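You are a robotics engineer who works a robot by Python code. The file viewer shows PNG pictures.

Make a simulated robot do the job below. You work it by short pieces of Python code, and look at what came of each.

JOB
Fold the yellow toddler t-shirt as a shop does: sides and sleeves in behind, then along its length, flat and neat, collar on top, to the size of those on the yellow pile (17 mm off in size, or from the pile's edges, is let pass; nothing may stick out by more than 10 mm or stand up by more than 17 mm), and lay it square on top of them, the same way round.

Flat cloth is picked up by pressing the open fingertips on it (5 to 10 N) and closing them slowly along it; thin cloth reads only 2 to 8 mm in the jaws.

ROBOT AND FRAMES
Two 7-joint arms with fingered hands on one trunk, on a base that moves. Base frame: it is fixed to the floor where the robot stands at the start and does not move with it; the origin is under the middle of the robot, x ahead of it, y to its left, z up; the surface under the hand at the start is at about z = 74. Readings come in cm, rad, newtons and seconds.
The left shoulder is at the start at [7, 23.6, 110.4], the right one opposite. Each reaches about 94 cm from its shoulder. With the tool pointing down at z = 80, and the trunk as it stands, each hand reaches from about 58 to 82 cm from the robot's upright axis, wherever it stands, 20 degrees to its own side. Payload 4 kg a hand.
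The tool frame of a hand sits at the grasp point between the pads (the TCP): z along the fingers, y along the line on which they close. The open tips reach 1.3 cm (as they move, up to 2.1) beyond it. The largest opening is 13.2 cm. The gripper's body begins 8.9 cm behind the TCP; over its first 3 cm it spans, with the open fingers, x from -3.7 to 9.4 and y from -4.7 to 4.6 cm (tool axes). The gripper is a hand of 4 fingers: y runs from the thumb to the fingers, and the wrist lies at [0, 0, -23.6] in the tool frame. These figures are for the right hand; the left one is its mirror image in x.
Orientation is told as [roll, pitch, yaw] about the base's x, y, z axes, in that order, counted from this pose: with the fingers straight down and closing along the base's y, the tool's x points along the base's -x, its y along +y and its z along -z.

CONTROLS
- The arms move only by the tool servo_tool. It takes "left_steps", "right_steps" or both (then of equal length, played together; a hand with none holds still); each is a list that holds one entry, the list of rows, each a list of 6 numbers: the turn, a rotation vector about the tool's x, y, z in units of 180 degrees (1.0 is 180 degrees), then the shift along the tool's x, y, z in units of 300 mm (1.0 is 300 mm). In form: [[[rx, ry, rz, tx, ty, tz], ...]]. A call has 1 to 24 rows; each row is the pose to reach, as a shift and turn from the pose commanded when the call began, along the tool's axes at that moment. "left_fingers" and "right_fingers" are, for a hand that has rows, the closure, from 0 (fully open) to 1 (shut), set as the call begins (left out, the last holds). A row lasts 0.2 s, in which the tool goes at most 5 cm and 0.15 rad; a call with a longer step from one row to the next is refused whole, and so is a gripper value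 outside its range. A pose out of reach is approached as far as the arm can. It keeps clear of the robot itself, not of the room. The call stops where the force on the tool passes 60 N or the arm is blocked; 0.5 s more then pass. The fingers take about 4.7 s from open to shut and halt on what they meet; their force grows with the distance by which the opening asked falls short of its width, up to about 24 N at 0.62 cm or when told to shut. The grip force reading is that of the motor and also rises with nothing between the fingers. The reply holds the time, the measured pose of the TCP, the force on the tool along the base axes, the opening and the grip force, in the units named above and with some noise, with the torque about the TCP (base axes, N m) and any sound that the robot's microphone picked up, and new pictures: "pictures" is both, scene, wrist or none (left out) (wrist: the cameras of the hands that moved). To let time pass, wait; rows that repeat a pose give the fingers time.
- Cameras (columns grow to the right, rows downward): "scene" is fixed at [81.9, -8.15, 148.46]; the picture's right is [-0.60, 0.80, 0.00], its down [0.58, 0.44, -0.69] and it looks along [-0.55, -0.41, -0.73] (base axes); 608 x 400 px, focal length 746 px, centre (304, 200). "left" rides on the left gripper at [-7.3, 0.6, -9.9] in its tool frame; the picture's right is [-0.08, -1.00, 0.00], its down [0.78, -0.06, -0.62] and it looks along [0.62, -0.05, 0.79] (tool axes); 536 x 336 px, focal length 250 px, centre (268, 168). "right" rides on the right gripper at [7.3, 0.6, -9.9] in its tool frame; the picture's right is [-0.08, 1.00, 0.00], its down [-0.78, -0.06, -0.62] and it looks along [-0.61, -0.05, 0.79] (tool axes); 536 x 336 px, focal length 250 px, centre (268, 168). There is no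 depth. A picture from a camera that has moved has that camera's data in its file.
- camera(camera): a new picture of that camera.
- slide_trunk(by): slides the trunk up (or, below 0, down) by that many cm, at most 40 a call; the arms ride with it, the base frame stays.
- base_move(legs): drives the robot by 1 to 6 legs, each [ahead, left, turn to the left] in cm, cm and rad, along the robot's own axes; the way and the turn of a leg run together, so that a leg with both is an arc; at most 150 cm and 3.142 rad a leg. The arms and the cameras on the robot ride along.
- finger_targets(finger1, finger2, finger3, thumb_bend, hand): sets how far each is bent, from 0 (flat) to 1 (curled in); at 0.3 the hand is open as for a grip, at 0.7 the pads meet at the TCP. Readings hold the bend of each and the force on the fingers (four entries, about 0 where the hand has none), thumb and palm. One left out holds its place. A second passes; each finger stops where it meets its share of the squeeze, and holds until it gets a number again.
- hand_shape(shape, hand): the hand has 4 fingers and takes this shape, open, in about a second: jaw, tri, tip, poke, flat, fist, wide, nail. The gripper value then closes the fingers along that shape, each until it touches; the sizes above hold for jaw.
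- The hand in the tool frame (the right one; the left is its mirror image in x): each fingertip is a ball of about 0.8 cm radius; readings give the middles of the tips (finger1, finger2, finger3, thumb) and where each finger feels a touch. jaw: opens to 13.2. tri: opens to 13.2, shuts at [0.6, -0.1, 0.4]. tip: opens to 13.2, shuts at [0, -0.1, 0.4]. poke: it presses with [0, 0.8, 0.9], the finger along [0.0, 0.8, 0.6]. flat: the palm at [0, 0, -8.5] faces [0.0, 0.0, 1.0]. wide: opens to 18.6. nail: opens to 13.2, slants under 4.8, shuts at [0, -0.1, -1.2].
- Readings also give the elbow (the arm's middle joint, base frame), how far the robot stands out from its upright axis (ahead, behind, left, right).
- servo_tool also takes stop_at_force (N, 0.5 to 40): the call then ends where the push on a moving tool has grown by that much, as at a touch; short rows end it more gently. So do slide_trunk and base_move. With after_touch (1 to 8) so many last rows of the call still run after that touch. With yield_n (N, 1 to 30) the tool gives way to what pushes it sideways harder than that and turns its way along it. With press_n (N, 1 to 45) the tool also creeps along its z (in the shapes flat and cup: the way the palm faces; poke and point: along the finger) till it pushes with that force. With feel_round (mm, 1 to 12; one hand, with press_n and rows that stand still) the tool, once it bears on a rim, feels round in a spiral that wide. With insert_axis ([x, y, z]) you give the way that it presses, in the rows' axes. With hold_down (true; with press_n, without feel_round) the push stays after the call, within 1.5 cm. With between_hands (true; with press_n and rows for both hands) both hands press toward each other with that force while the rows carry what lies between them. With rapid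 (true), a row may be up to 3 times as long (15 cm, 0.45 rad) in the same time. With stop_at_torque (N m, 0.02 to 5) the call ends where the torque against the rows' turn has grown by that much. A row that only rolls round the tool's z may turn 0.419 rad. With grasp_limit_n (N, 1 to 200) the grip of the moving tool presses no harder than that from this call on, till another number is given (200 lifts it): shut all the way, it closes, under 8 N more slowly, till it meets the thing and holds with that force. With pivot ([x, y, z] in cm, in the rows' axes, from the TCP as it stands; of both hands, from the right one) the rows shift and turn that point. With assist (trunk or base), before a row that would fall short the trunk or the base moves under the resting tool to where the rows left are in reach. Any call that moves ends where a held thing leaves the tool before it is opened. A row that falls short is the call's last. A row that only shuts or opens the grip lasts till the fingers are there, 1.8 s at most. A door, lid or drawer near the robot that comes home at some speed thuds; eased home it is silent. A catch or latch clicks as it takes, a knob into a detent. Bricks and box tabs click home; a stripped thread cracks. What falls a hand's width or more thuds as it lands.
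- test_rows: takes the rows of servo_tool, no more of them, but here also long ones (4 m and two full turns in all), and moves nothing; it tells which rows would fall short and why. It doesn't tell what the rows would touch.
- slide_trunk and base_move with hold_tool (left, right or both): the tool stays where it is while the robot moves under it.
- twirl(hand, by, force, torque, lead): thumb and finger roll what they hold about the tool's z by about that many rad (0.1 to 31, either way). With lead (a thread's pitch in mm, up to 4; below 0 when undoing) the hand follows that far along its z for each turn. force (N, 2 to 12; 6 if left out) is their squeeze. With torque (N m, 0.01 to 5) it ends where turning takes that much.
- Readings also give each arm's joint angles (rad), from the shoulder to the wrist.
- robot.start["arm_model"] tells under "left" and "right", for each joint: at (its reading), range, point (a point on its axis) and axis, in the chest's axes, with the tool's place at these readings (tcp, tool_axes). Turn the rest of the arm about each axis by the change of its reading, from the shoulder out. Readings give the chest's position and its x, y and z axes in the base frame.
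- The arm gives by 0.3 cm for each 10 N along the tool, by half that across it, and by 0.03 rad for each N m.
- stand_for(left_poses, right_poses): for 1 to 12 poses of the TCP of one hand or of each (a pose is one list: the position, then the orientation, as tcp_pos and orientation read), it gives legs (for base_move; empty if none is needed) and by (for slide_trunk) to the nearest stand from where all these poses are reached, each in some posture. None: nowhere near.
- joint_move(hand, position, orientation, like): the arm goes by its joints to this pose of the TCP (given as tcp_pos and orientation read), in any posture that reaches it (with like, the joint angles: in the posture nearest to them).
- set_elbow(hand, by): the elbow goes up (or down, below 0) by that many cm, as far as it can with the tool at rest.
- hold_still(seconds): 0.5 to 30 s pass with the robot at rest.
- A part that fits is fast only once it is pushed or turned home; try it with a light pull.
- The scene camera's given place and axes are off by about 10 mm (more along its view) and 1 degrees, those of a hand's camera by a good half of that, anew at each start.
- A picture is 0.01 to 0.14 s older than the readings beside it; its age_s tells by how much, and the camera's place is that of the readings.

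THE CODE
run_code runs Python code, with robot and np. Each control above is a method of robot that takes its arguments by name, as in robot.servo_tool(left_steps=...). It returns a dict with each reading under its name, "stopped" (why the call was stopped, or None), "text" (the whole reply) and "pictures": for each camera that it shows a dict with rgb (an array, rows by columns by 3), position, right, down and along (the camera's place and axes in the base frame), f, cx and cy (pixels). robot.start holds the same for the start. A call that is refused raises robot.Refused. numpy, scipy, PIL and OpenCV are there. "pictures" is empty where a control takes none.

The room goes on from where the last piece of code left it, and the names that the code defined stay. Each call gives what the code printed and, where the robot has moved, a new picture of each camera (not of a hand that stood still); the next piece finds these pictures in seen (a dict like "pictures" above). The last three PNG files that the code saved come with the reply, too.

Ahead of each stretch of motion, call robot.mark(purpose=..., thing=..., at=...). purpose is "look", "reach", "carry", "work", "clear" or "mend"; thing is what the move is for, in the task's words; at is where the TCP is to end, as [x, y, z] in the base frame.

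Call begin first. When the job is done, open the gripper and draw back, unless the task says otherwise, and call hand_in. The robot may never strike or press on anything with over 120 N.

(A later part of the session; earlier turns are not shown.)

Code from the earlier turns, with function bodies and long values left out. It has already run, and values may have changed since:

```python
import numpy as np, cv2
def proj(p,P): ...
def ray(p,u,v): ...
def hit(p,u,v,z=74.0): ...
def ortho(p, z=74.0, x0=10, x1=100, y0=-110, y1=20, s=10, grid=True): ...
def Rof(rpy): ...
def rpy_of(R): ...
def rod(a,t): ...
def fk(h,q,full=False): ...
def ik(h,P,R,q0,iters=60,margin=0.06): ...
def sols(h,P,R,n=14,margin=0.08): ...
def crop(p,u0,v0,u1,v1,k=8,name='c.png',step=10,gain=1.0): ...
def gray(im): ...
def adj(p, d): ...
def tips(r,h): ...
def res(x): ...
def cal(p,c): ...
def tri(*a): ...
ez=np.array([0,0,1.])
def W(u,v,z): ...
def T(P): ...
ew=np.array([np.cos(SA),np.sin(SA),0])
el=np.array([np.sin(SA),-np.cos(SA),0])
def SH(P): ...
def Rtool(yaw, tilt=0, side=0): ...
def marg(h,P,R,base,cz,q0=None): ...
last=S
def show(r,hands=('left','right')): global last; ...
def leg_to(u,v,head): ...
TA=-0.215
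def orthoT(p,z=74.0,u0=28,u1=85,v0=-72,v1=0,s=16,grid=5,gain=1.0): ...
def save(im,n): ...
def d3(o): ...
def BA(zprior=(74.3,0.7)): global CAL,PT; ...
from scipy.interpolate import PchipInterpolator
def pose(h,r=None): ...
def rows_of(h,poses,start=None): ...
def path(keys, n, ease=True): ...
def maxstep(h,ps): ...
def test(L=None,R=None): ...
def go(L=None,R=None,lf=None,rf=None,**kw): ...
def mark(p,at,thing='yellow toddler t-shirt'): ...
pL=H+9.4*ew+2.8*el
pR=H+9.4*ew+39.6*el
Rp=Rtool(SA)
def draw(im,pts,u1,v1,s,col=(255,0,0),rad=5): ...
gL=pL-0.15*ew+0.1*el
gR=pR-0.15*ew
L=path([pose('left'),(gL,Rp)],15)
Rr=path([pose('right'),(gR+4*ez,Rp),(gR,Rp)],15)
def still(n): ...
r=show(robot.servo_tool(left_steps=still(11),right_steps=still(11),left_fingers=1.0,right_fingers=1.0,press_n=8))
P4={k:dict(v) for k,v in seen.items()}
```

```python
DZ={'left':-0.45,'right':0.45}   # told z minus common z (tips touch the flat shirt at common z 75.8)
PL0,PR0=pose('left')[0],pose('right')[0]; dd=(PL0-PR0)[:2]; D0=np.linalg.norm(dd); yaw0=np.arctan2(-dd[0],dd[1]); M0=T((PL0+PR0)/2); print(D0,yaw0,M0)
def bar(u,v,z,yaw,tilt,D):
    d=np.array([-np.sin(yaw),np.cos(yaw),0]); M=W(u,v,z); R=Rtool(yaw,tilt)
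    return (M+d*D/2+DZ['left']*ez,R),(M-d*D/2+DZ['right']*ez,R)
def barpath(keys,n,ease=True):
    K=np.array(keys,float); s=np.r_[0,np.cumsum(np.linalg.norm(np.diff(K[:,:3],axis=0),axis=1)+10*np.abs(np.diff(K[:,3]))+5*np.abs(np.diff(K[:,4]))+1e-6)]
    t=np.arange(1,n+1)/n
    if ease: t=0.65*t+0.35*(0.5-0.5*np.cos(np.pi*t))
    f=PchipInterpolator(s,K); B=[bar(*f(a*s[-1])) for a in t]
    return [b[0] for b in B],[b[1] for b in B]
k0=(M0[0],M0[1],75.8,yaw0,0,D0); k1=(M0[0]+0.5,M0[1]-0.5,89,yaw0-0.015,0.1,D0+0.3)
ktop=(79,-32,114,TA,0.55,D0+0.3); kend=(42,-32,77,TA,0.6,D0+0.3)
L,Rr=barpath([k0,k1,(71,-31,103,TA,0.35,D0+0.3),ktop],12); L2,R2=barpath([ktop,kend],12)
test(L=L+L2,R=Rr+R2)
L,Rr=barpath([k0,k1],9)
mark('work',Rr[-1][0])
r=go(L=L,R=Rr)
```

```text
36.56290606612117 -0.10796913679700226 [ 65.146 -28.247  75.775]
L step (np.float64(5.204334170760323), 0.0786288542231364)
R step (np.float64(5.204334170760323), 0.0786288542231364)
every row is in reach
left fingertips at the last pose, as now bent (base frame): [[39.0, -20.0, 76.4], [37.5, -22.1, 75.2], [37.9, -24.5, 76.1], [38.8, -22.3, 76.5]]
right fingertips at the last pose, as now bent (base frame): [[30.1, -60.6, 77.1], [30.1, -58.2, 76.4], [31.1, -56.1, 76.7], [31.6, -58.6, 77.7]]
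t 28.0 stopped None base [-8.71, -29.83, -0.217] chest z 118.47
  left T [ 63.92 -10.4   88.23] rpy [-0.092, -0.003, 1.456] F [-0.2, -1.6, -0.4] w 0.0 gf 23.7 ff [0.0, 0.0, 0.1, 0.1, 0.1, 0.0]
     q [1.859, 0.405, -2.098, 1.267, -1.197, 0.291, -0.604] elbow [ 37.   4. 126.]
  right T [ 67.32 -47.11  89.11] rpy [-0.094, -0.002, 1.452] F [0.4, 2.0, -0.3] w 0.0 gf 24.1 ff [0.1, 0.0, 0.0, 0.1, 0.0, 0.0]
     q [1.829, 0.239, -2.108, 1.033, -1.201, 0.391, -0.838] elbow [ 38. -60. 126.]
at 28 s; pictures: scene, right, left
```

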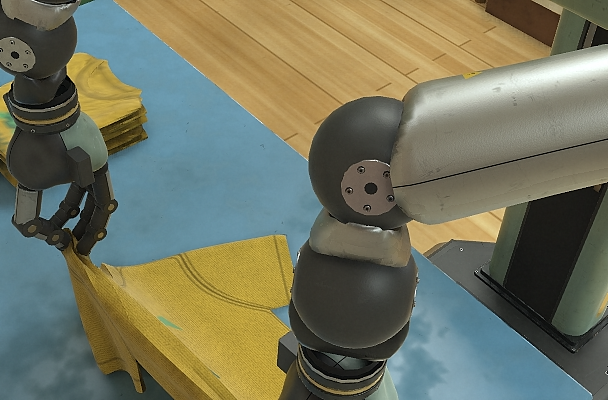

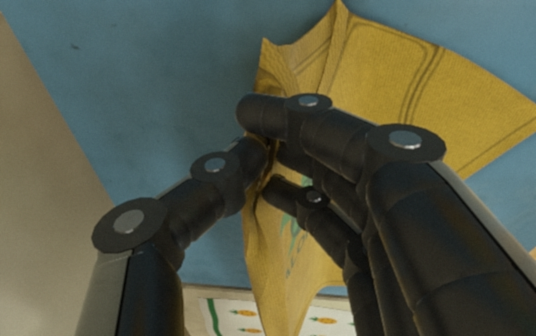

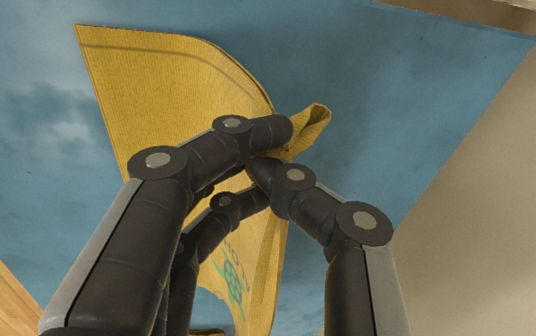

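```python
P5={k:dict(v) for k,v in seen.items()}
ktop=(79,-32,114,TA,0.5,D0+0.1)
L,Rr=barpath([k1,(70,-30.5,103,(yaw0+TA)/2-0.02,0.32,D0+0.15),ktop],16)
mark('work',Rr[-1][0])
r=go(L=L,R=Rr)
crop(P5['left'],60,0,380,260,5,'c1.png',gain=1.3)
```

```text
t 31.8 stopped None base [-8.71, -29.83, -0.217] chest z 118.31
  left T [ 78.9  -13.76 113.65] rpy [-0.503, -0.001, 1.351] F [-0.6, -1.4, -0.1] w 0.0 gf 23.6 ff [0.0, 0.0, 0.0, 0.0, 0.1, 0.0]
     q [2.096, 0.087, -2.18, 0.648, -1.187, 0.487, -0.927] elbow [ 36.  -7. 134.]
  right T [ 78.97 -50.38 114.42] rpy [-0.502, 0.003, 1.353] F [-0.3, 2.1, -0.3] w 0.0 gf 23.3 ff [0.0, 0.0, 0.0, 0.1, 0.1, 0.0]
     q [2.103, 0.106, -2.187, 0.627, -1.204, 0.497, -0.962] elbow [ 36. -56. 134.]
at 32 s; pictures: scene, right, left, c1.png
```

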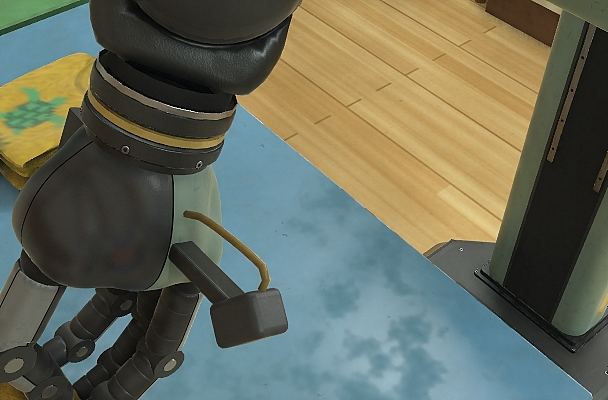

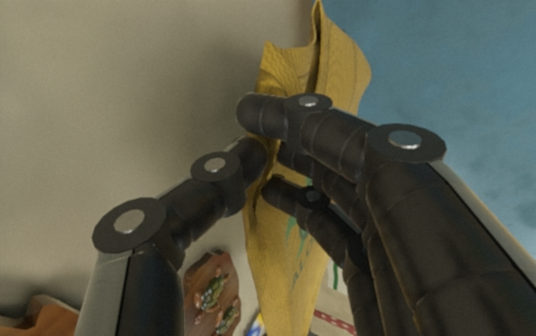

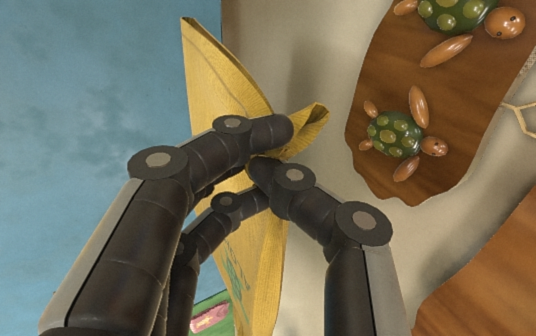

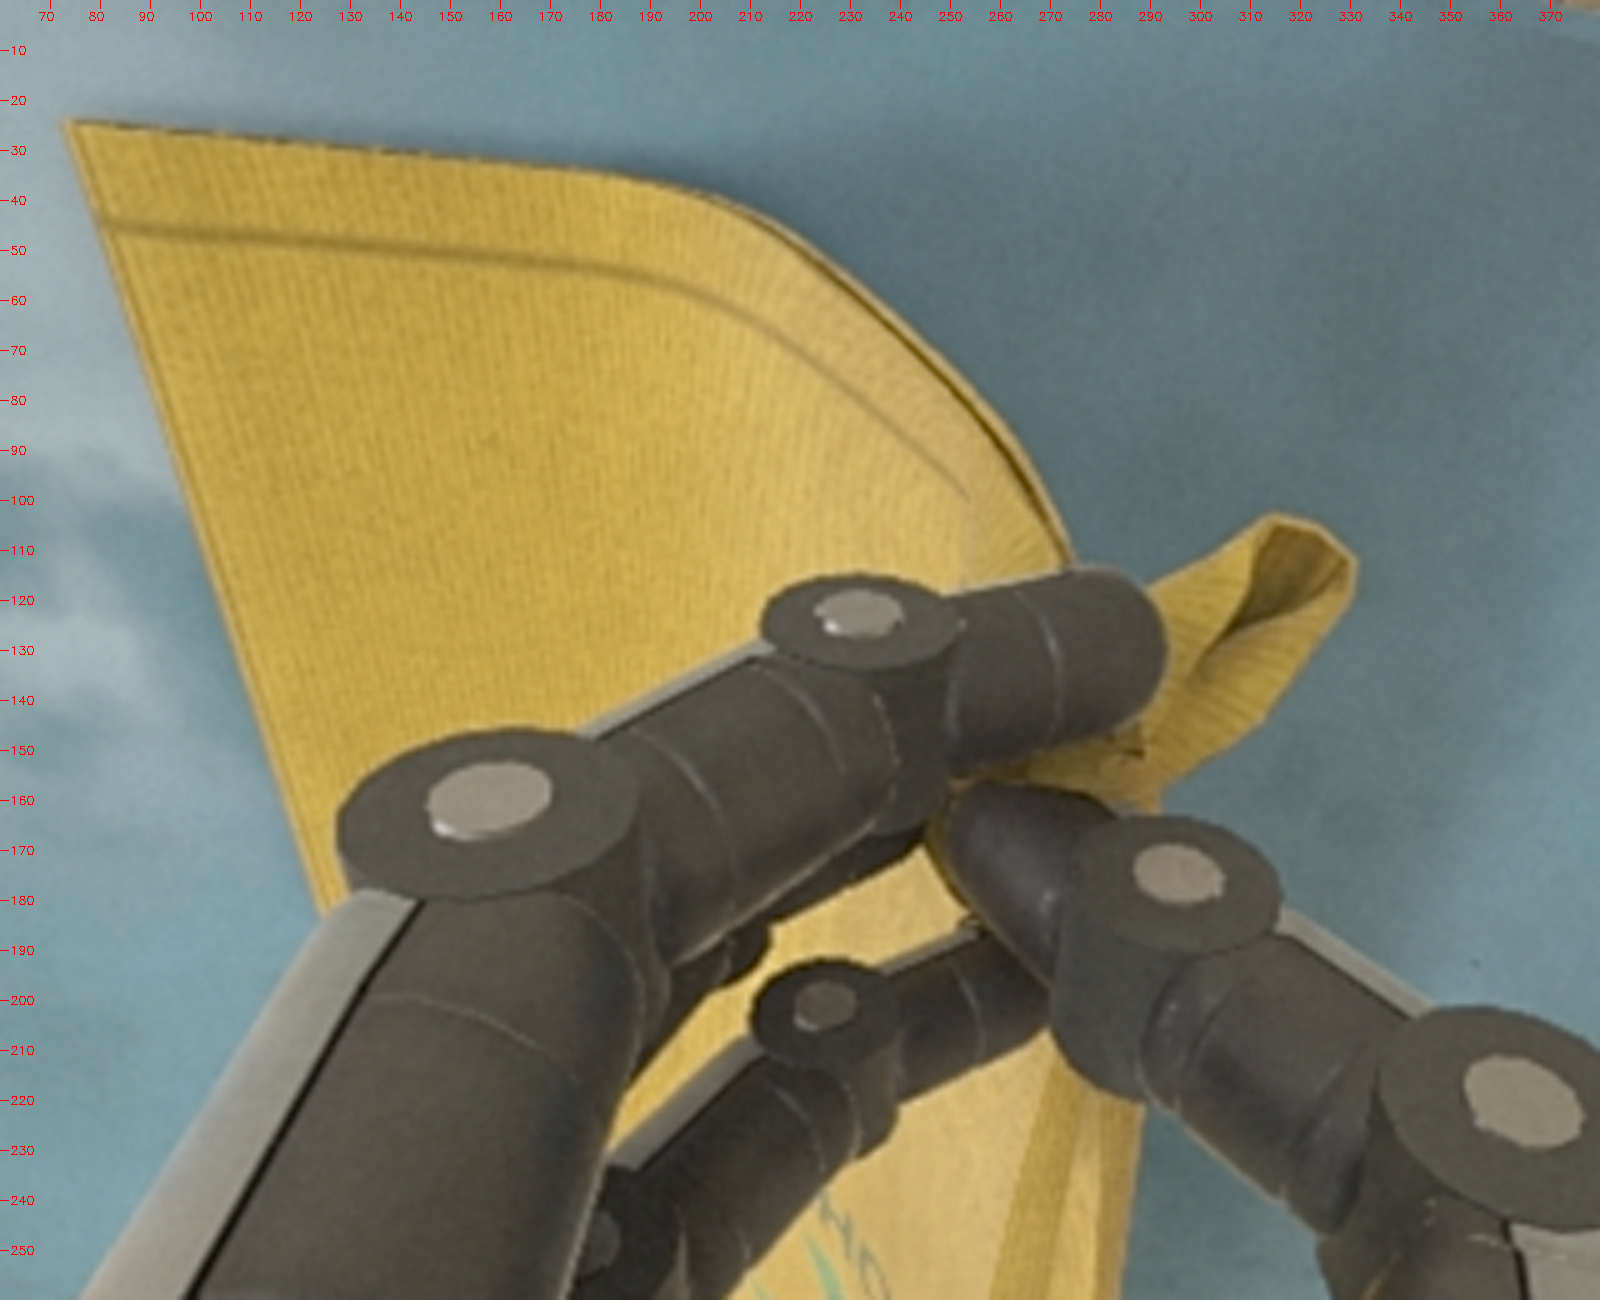

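```python
P6={k:dict(v) for k,v in seen.items()}
rc6=cal(P6['right'],'right'); lc6=cal(P6['left'],'left')
for X in [(79,-44.5,74.4),(79,-44.5,79),(79,-35,85),(79,-37,88.5),(79,-11,88.5),(79,-51.5,91),(79,-56,100)]:
    print(X,proj(rc6,W(*X))[0],proj(lc6,W(*X))[0])
crop(P6['right'],200,0,440,336,4,'c1.png',gain=1.3)
crop(P6['left'],120,0,360,336,4,'c2.png',gain=1.3)
```

```text
(79, -44.5, 74.4) [386.687  56.428] [176.026 175.353]
(79, -44.5, 79) [381.838  64.445] [181.018 187.593]
(79, -35, 85) [363.592 136.039] [181.753 169.246]
(79, -37, 88.5) [360.374 135.787] [188.435 189.47 ]
(79, -11, 88.5) [342.248 241.83 ] [158.942  18.888]
(79, -51.5, 91) [375.091  28.779] [200.728 248.991]
(79, -56, 100) [362.055 -17.892] [217.284 299.447]
at 32 s; pictures: c1.png, c2.png
```

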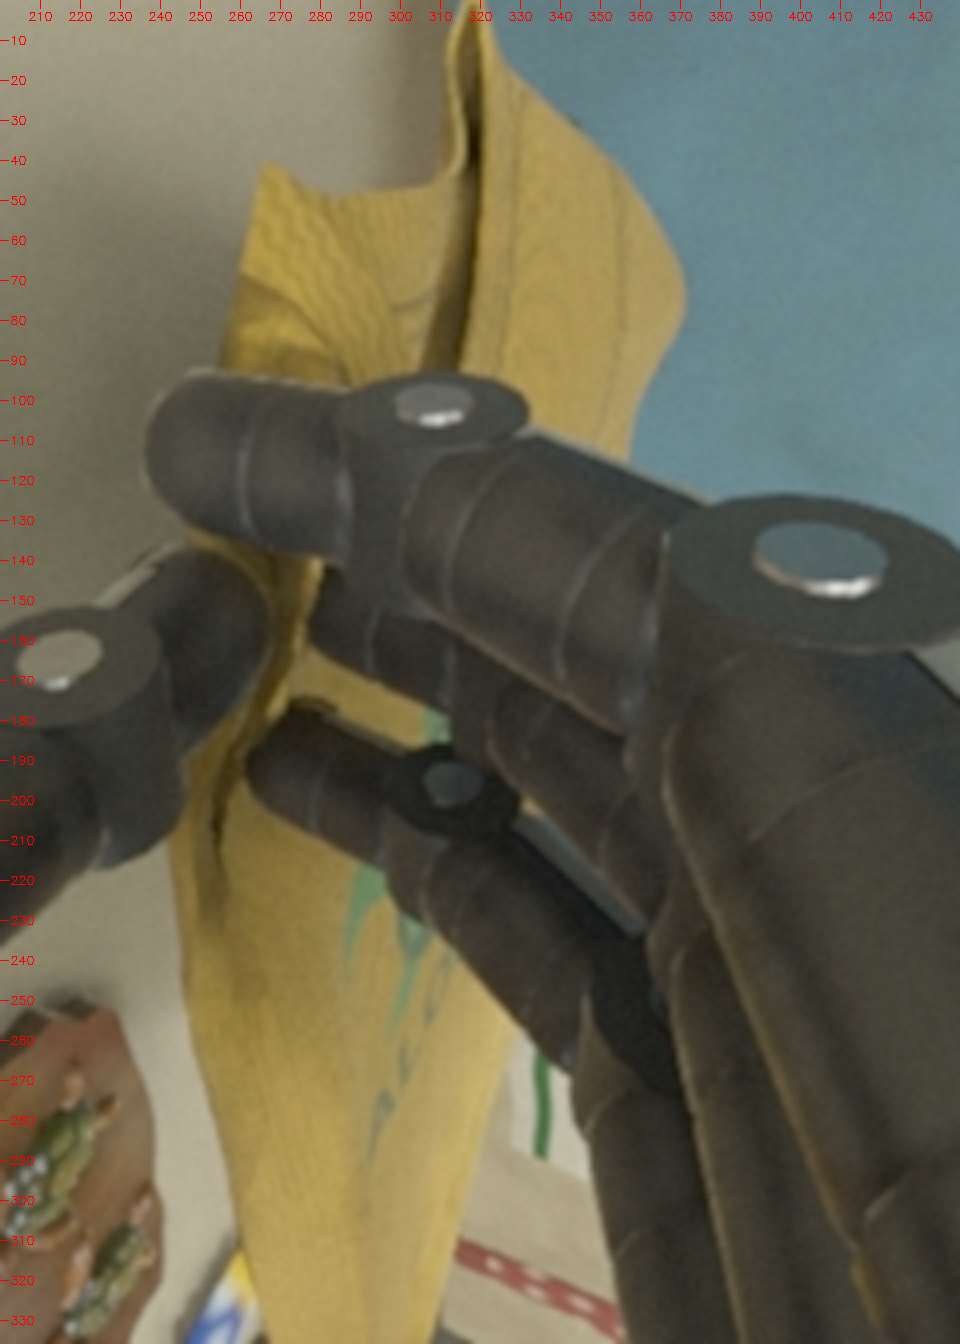

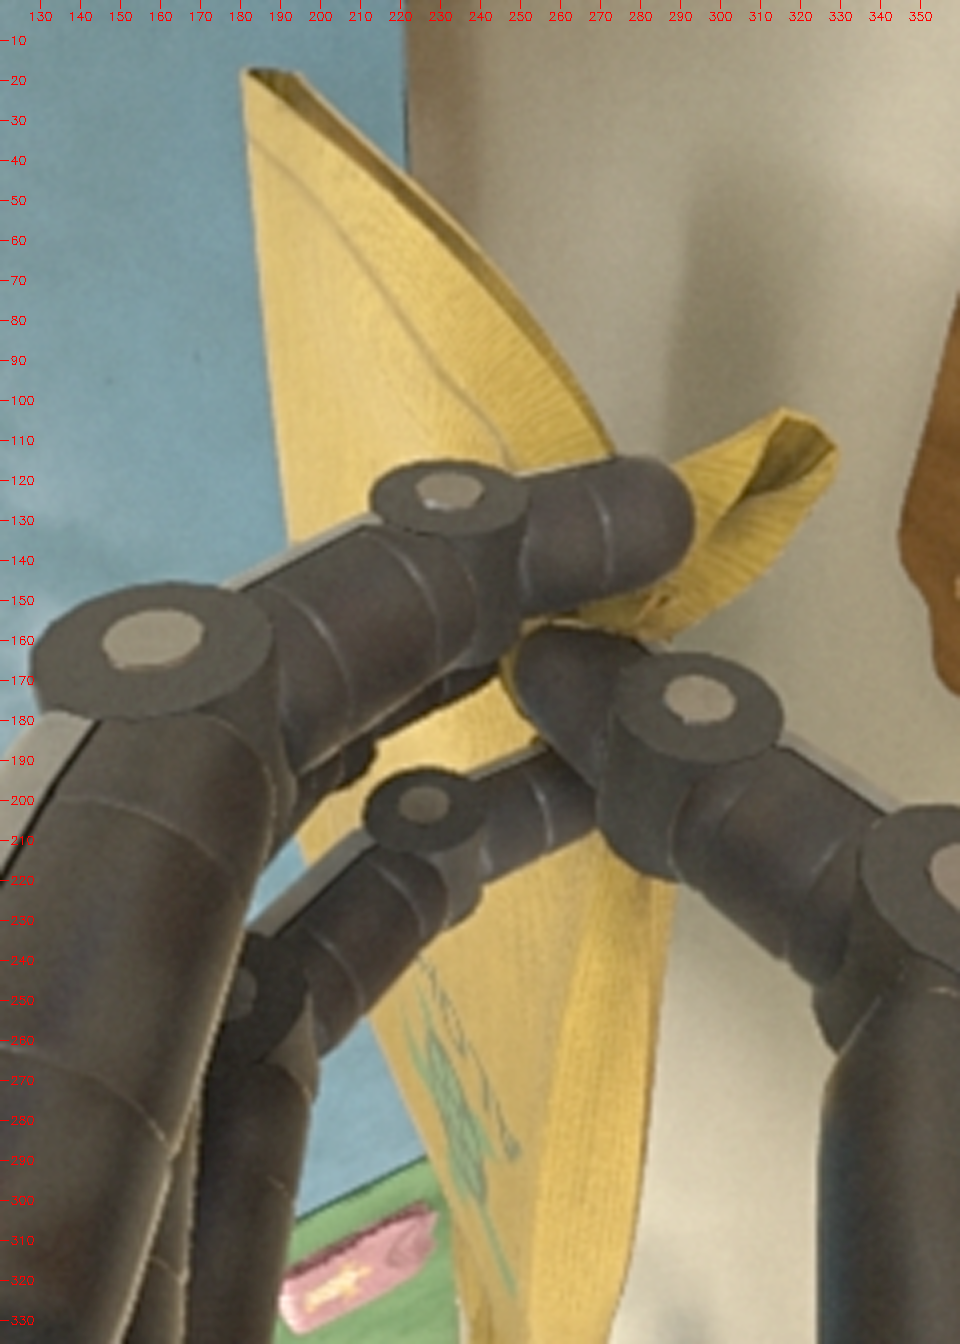

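```python
Dh=D0+0.1
kend=(42.5,-32,77.2,TA,0.6,Dh)
L,Rr=barpath([ktop,(76.5,-32,109.5,TA,0.52,Dh),(56,-32,89.5,TA,0.6,Dh),(46,-32,79.2,TA,0.6,Dh),kend],24)
print(maxstep('left',L))
mark('work',Rr[-1][0])
r=go(L=L,R=Rr)
```

```text
(np.float64(2.6416383477268144), 0.008924463401283585)
t 37.4 stopped None base [-8.71, -29.83, -0.217] chest z 118.27
  left T [ 42.42 -13.67  76.6 ] rpy [-0.599, 0.0, 1.351] F [-0.4, -1.5, 0.2] w 0.0 gf 23.7 ff [0.1, 0.0, 0.1, 0.1, 0.0, 0.0]
     q [1.576, 0.648, -2.187, 2.314, -1.079, -0.998, -0.019] elbow [ 34.  11. 117.]
  right T [ 42.36 -50.31  77.54] rpy [-0.602, 0.002, 1.358] F [0.5, 1.5, -0.1] w 0.0 gf 24.3 ff [0.0, 0.1, 0.1, 0.0, 0.1, 0.1]
     q [1.574, 0.745, -2.159, 2.351, -1.073, -1.002, -0.094] elbow [ 32. -76. 117.]
at 37 s; pictures: scene, right, left
```

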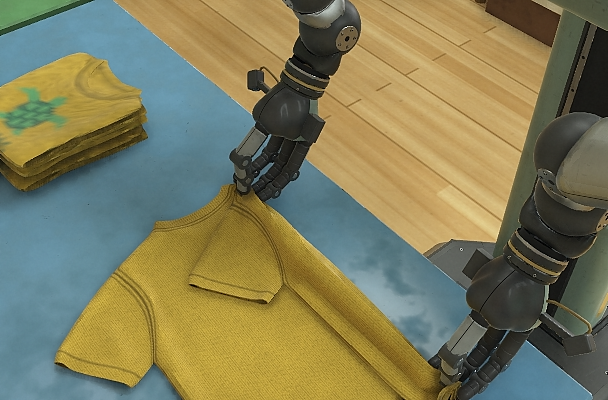

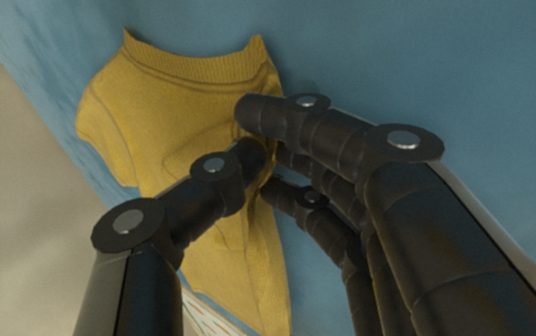

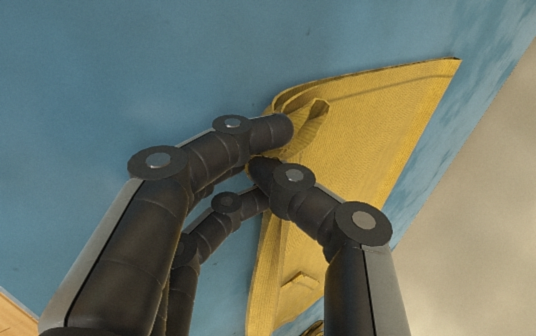

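```python
P7={k:dict(v) for k,v in seen.items()}
s7=cal(P7['scene'],'scene')
save(orthoT(s7,74.6,34,84,-62,-5,24),'c1.png')
crop(P7['scene'],170,150,510,400,5,'c2.png',gain=1.3)
crop(P7['left'],220,40,470,336,5,'c3.png',gain=1.3)
print(last['left_fingertips'],last['right_fingertips'])
```

```text
[[-2.35, -0.68, -0.02], [-0.03, 1.32, 0.72], [2.29, -0.29, 0.29], [-0.04, -0.45, 0.15]] [[2.33, -0.65, -0.01], [0.06, 0.58, 0.6], [-2.34, -0.24, 0.39], [0.06, -1.28, 0.34]]
at 37 s; pictures: c1.png, c2.png, c3.png
```

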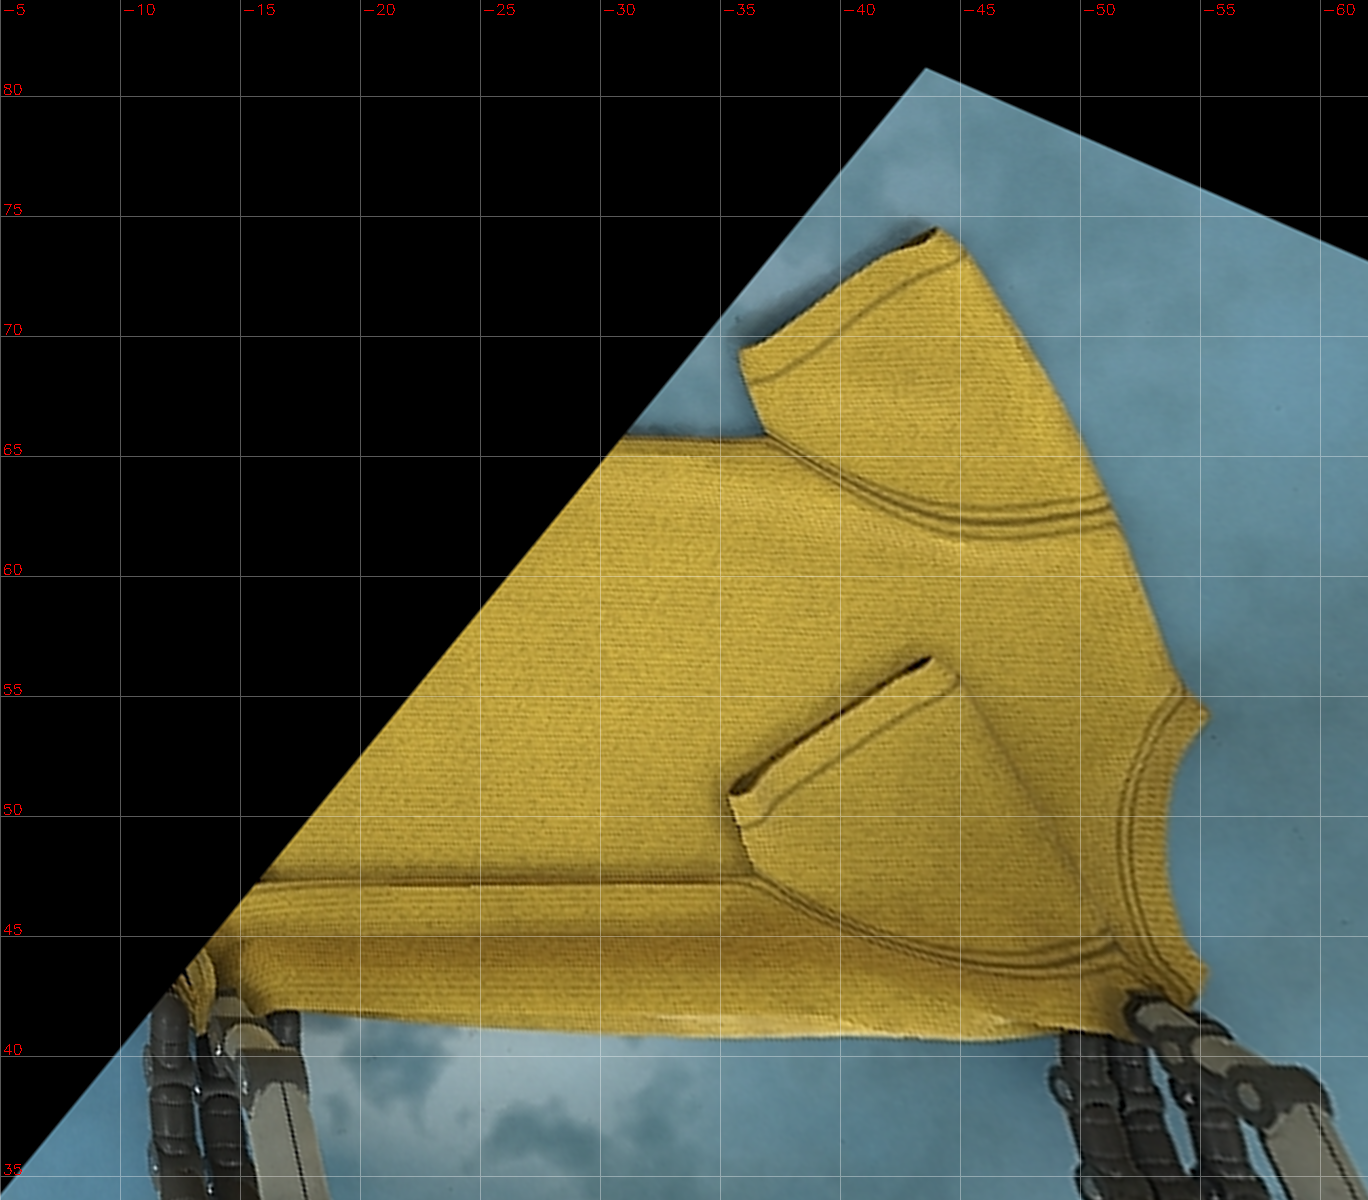

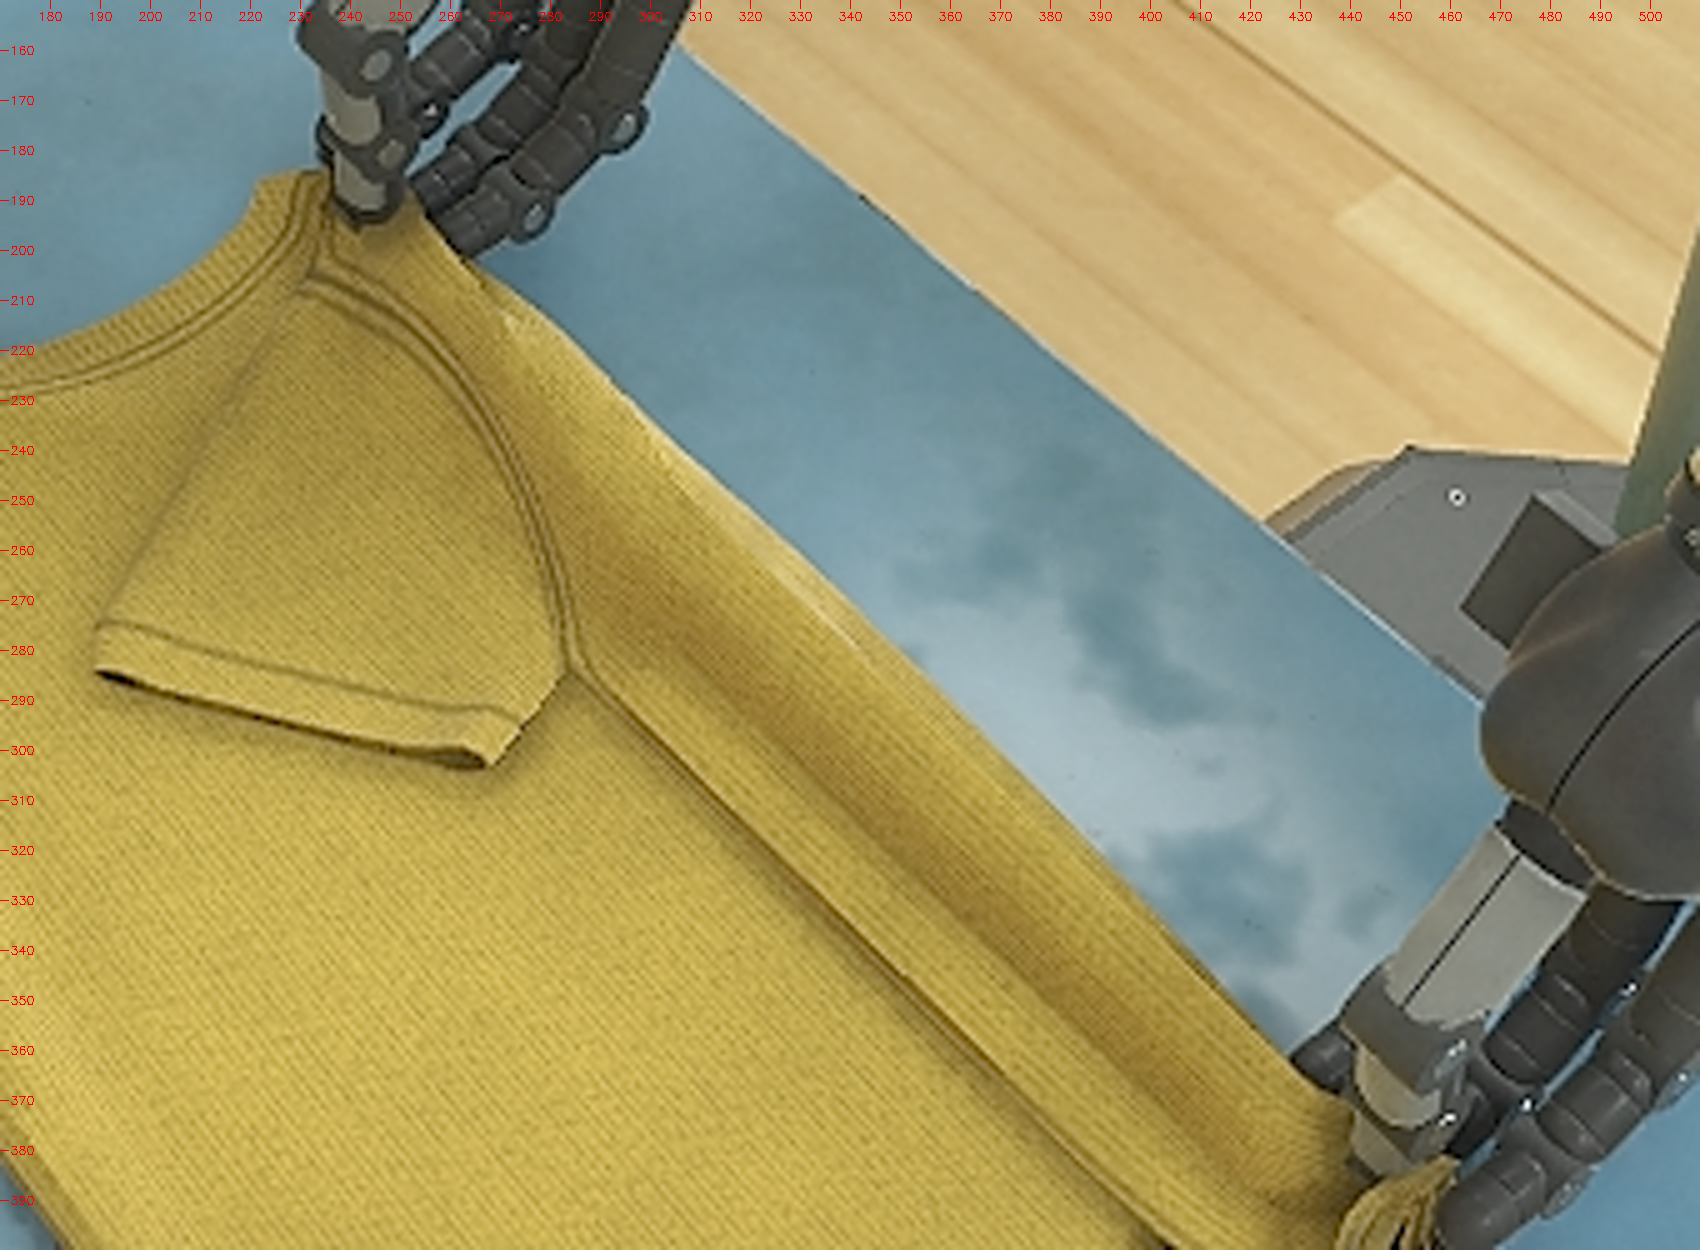

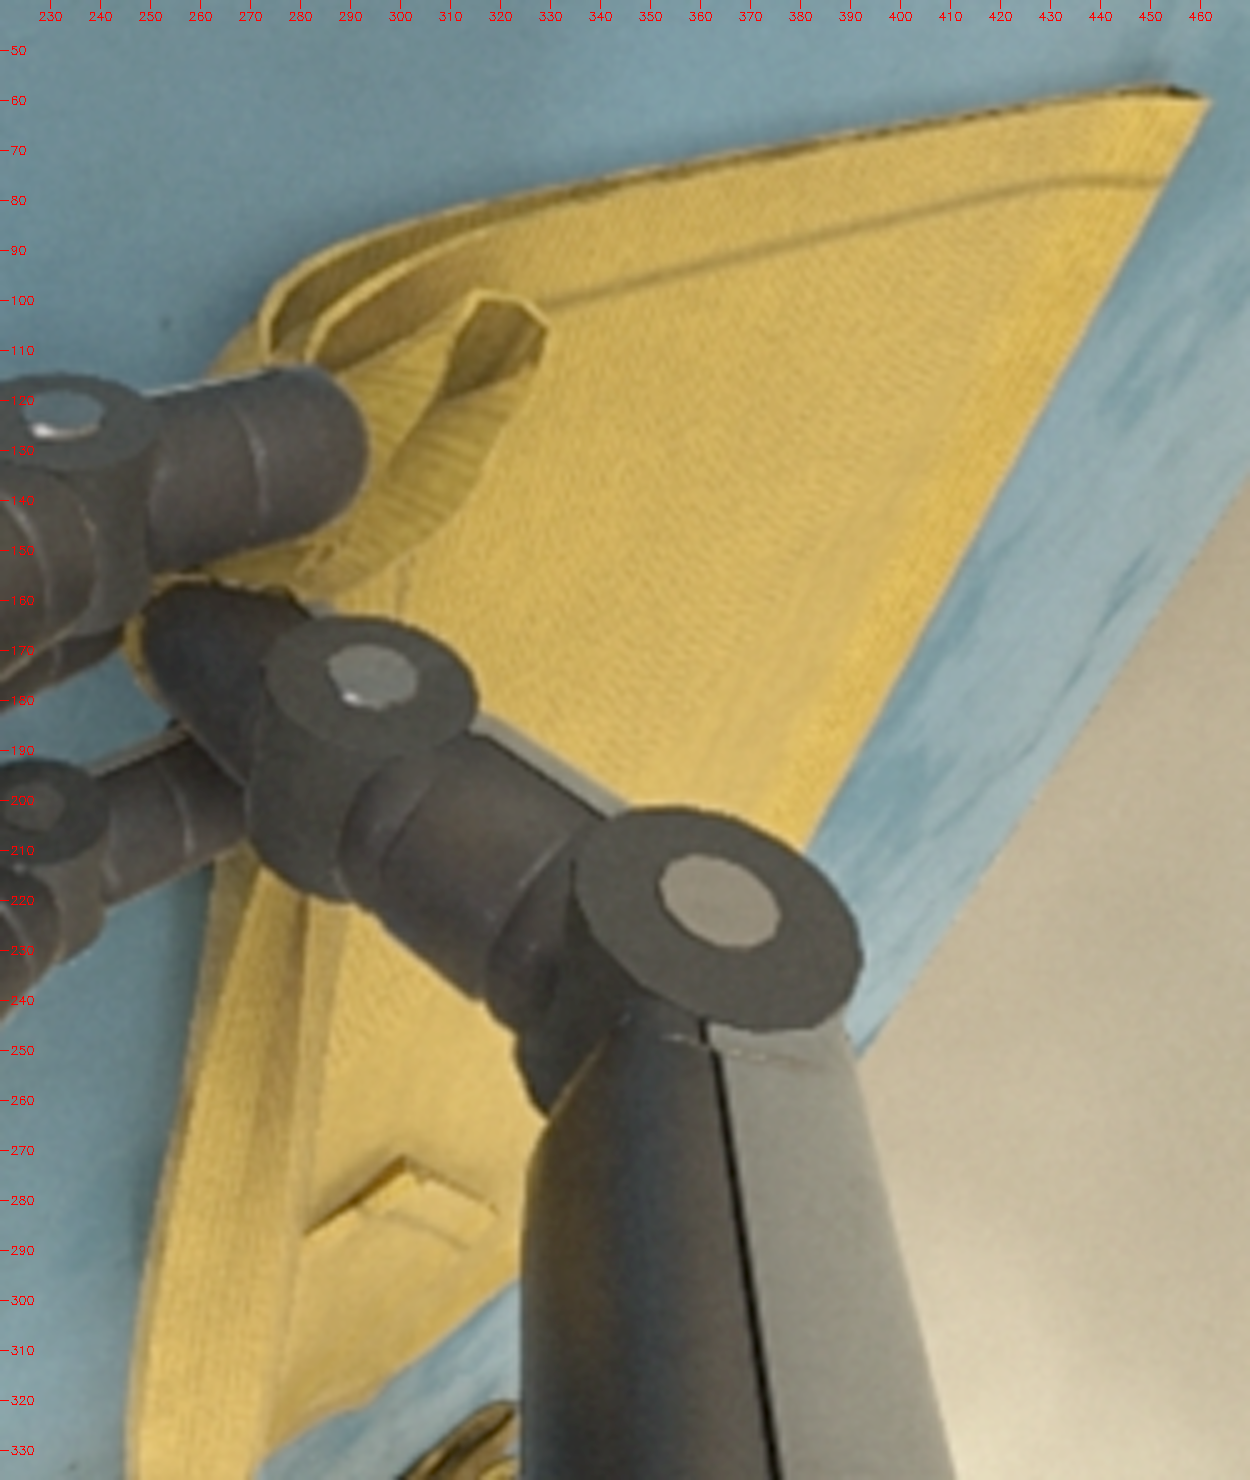

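```python
ks=[kend,(42.3,-32,77.6,TA,0.6,Dh-0.3),(41.9,-32,78.0,TA,0.6,Dh-0.3)]
L,Rr=barpath(ks,7,ease=False)
L2,R2=barpath([ks[-1],(39.3,-32,78.6,TA,0.5,Dh-0.3),(38.3,-32,81,TA,0.38,Dh-0.3),(40,-32,87,TA,0.25,Dh-0.3)],9)
L+=L2; Rr+=R2
t=test(L=L,R=Rr)
if 'every row is in reach' in t['text']:
    mark('clear',Rr[-1][0])
    r=go(L=L,R=Rr,lf=0.68,rf=0.68)
```

```text
L step (np.float64(1.541250451274546), 0.06810587769741158)
R step (np.float64(1.541250451274546), 0.06810587769741158)
every row is in reach
left fingertips at the last pose, as now bent (base frame): [[37.3, -19.9, 86.7], [35.1, -21.8, 85.5], [36.1, -24.3, 86.3], [36.6, -22.1, 86.5]]
right fingertips at the last pose, as now bent (base frame): [[28.7, -59.9, 87.6], [28.1, -57.4, 86.7], [29.3, -55.3, 87.1], [29.9, -57.8, 87.5]]
t 41.8 stopped None base [-8.71, -29.83, -0.217] chest z 118.35
  left T [ 40.02 -13.75  86.47] rpy [-0.253, 0.002, 1.36] F [0.1, 0.2, 0.0] w 4.21 gf 0.1 ff [0.0, 0.1, 0.1, 0.0, 0.1, 0.0]
     q [1.922, 0.7, -2.03, 2.386, -1.236, -0.236, 0.061] elbow [ 32.  13. 127.]
  right T [ 40.18 -50.08  87.42] rpy [-0.248, 0.0, 1.354] F [0.0, 0.4, 0.0] w 4.29 gf 0.1 ff [0.1, 0.0, 0.0, 0.1, 0.0, 0.0]
     q [1.937, 0.77, -2.011, 2.398, -1.262, -0.204, 0.009] elbow [ 30. -77. 127.]
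at 42 s; pictures: scene, right, left
```

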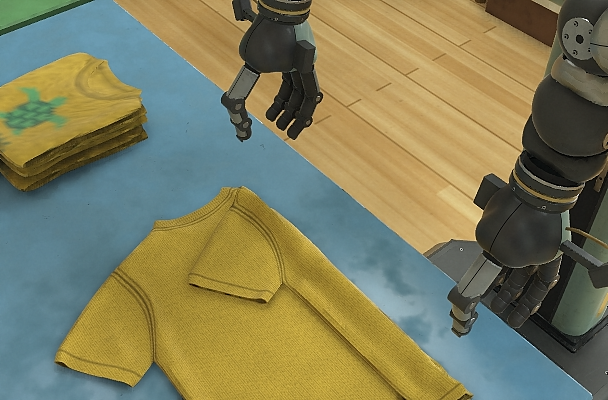

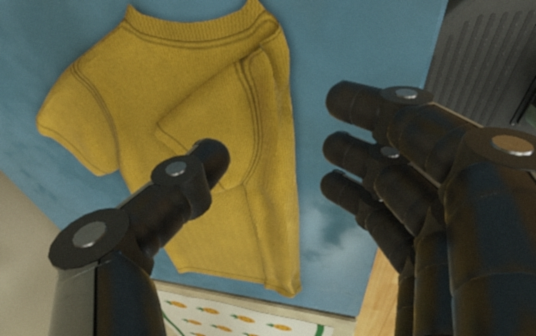

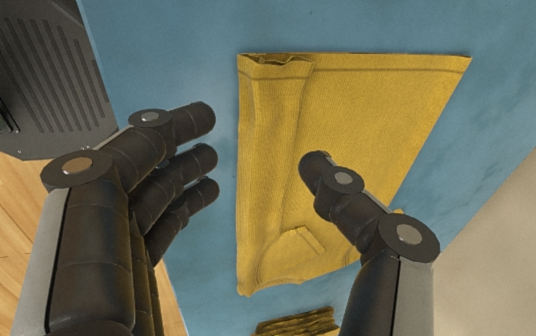

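```python
P8={k:dict(v) for k,v in seen.items()}
s8,l8,r8=cal(P8['scene'],'scene'),cal(P8['left'],'left'),cal(P8['right'],'right')
save(orthoT(s8,74.7,34,80,-60,-5,24),'c1.png')
save(np.hstack([orthoT(l8,74.25,34,80,-60,-5,16),orthoT(r8,75.15,34,80,-60,-5,16)]),'c2.png')
crop(P8['left'],220,35,350,140,10,'c3.png',gain=1.3)
```

```text
at 42 s; pictures: c1.png, c2.png, c3.png
```

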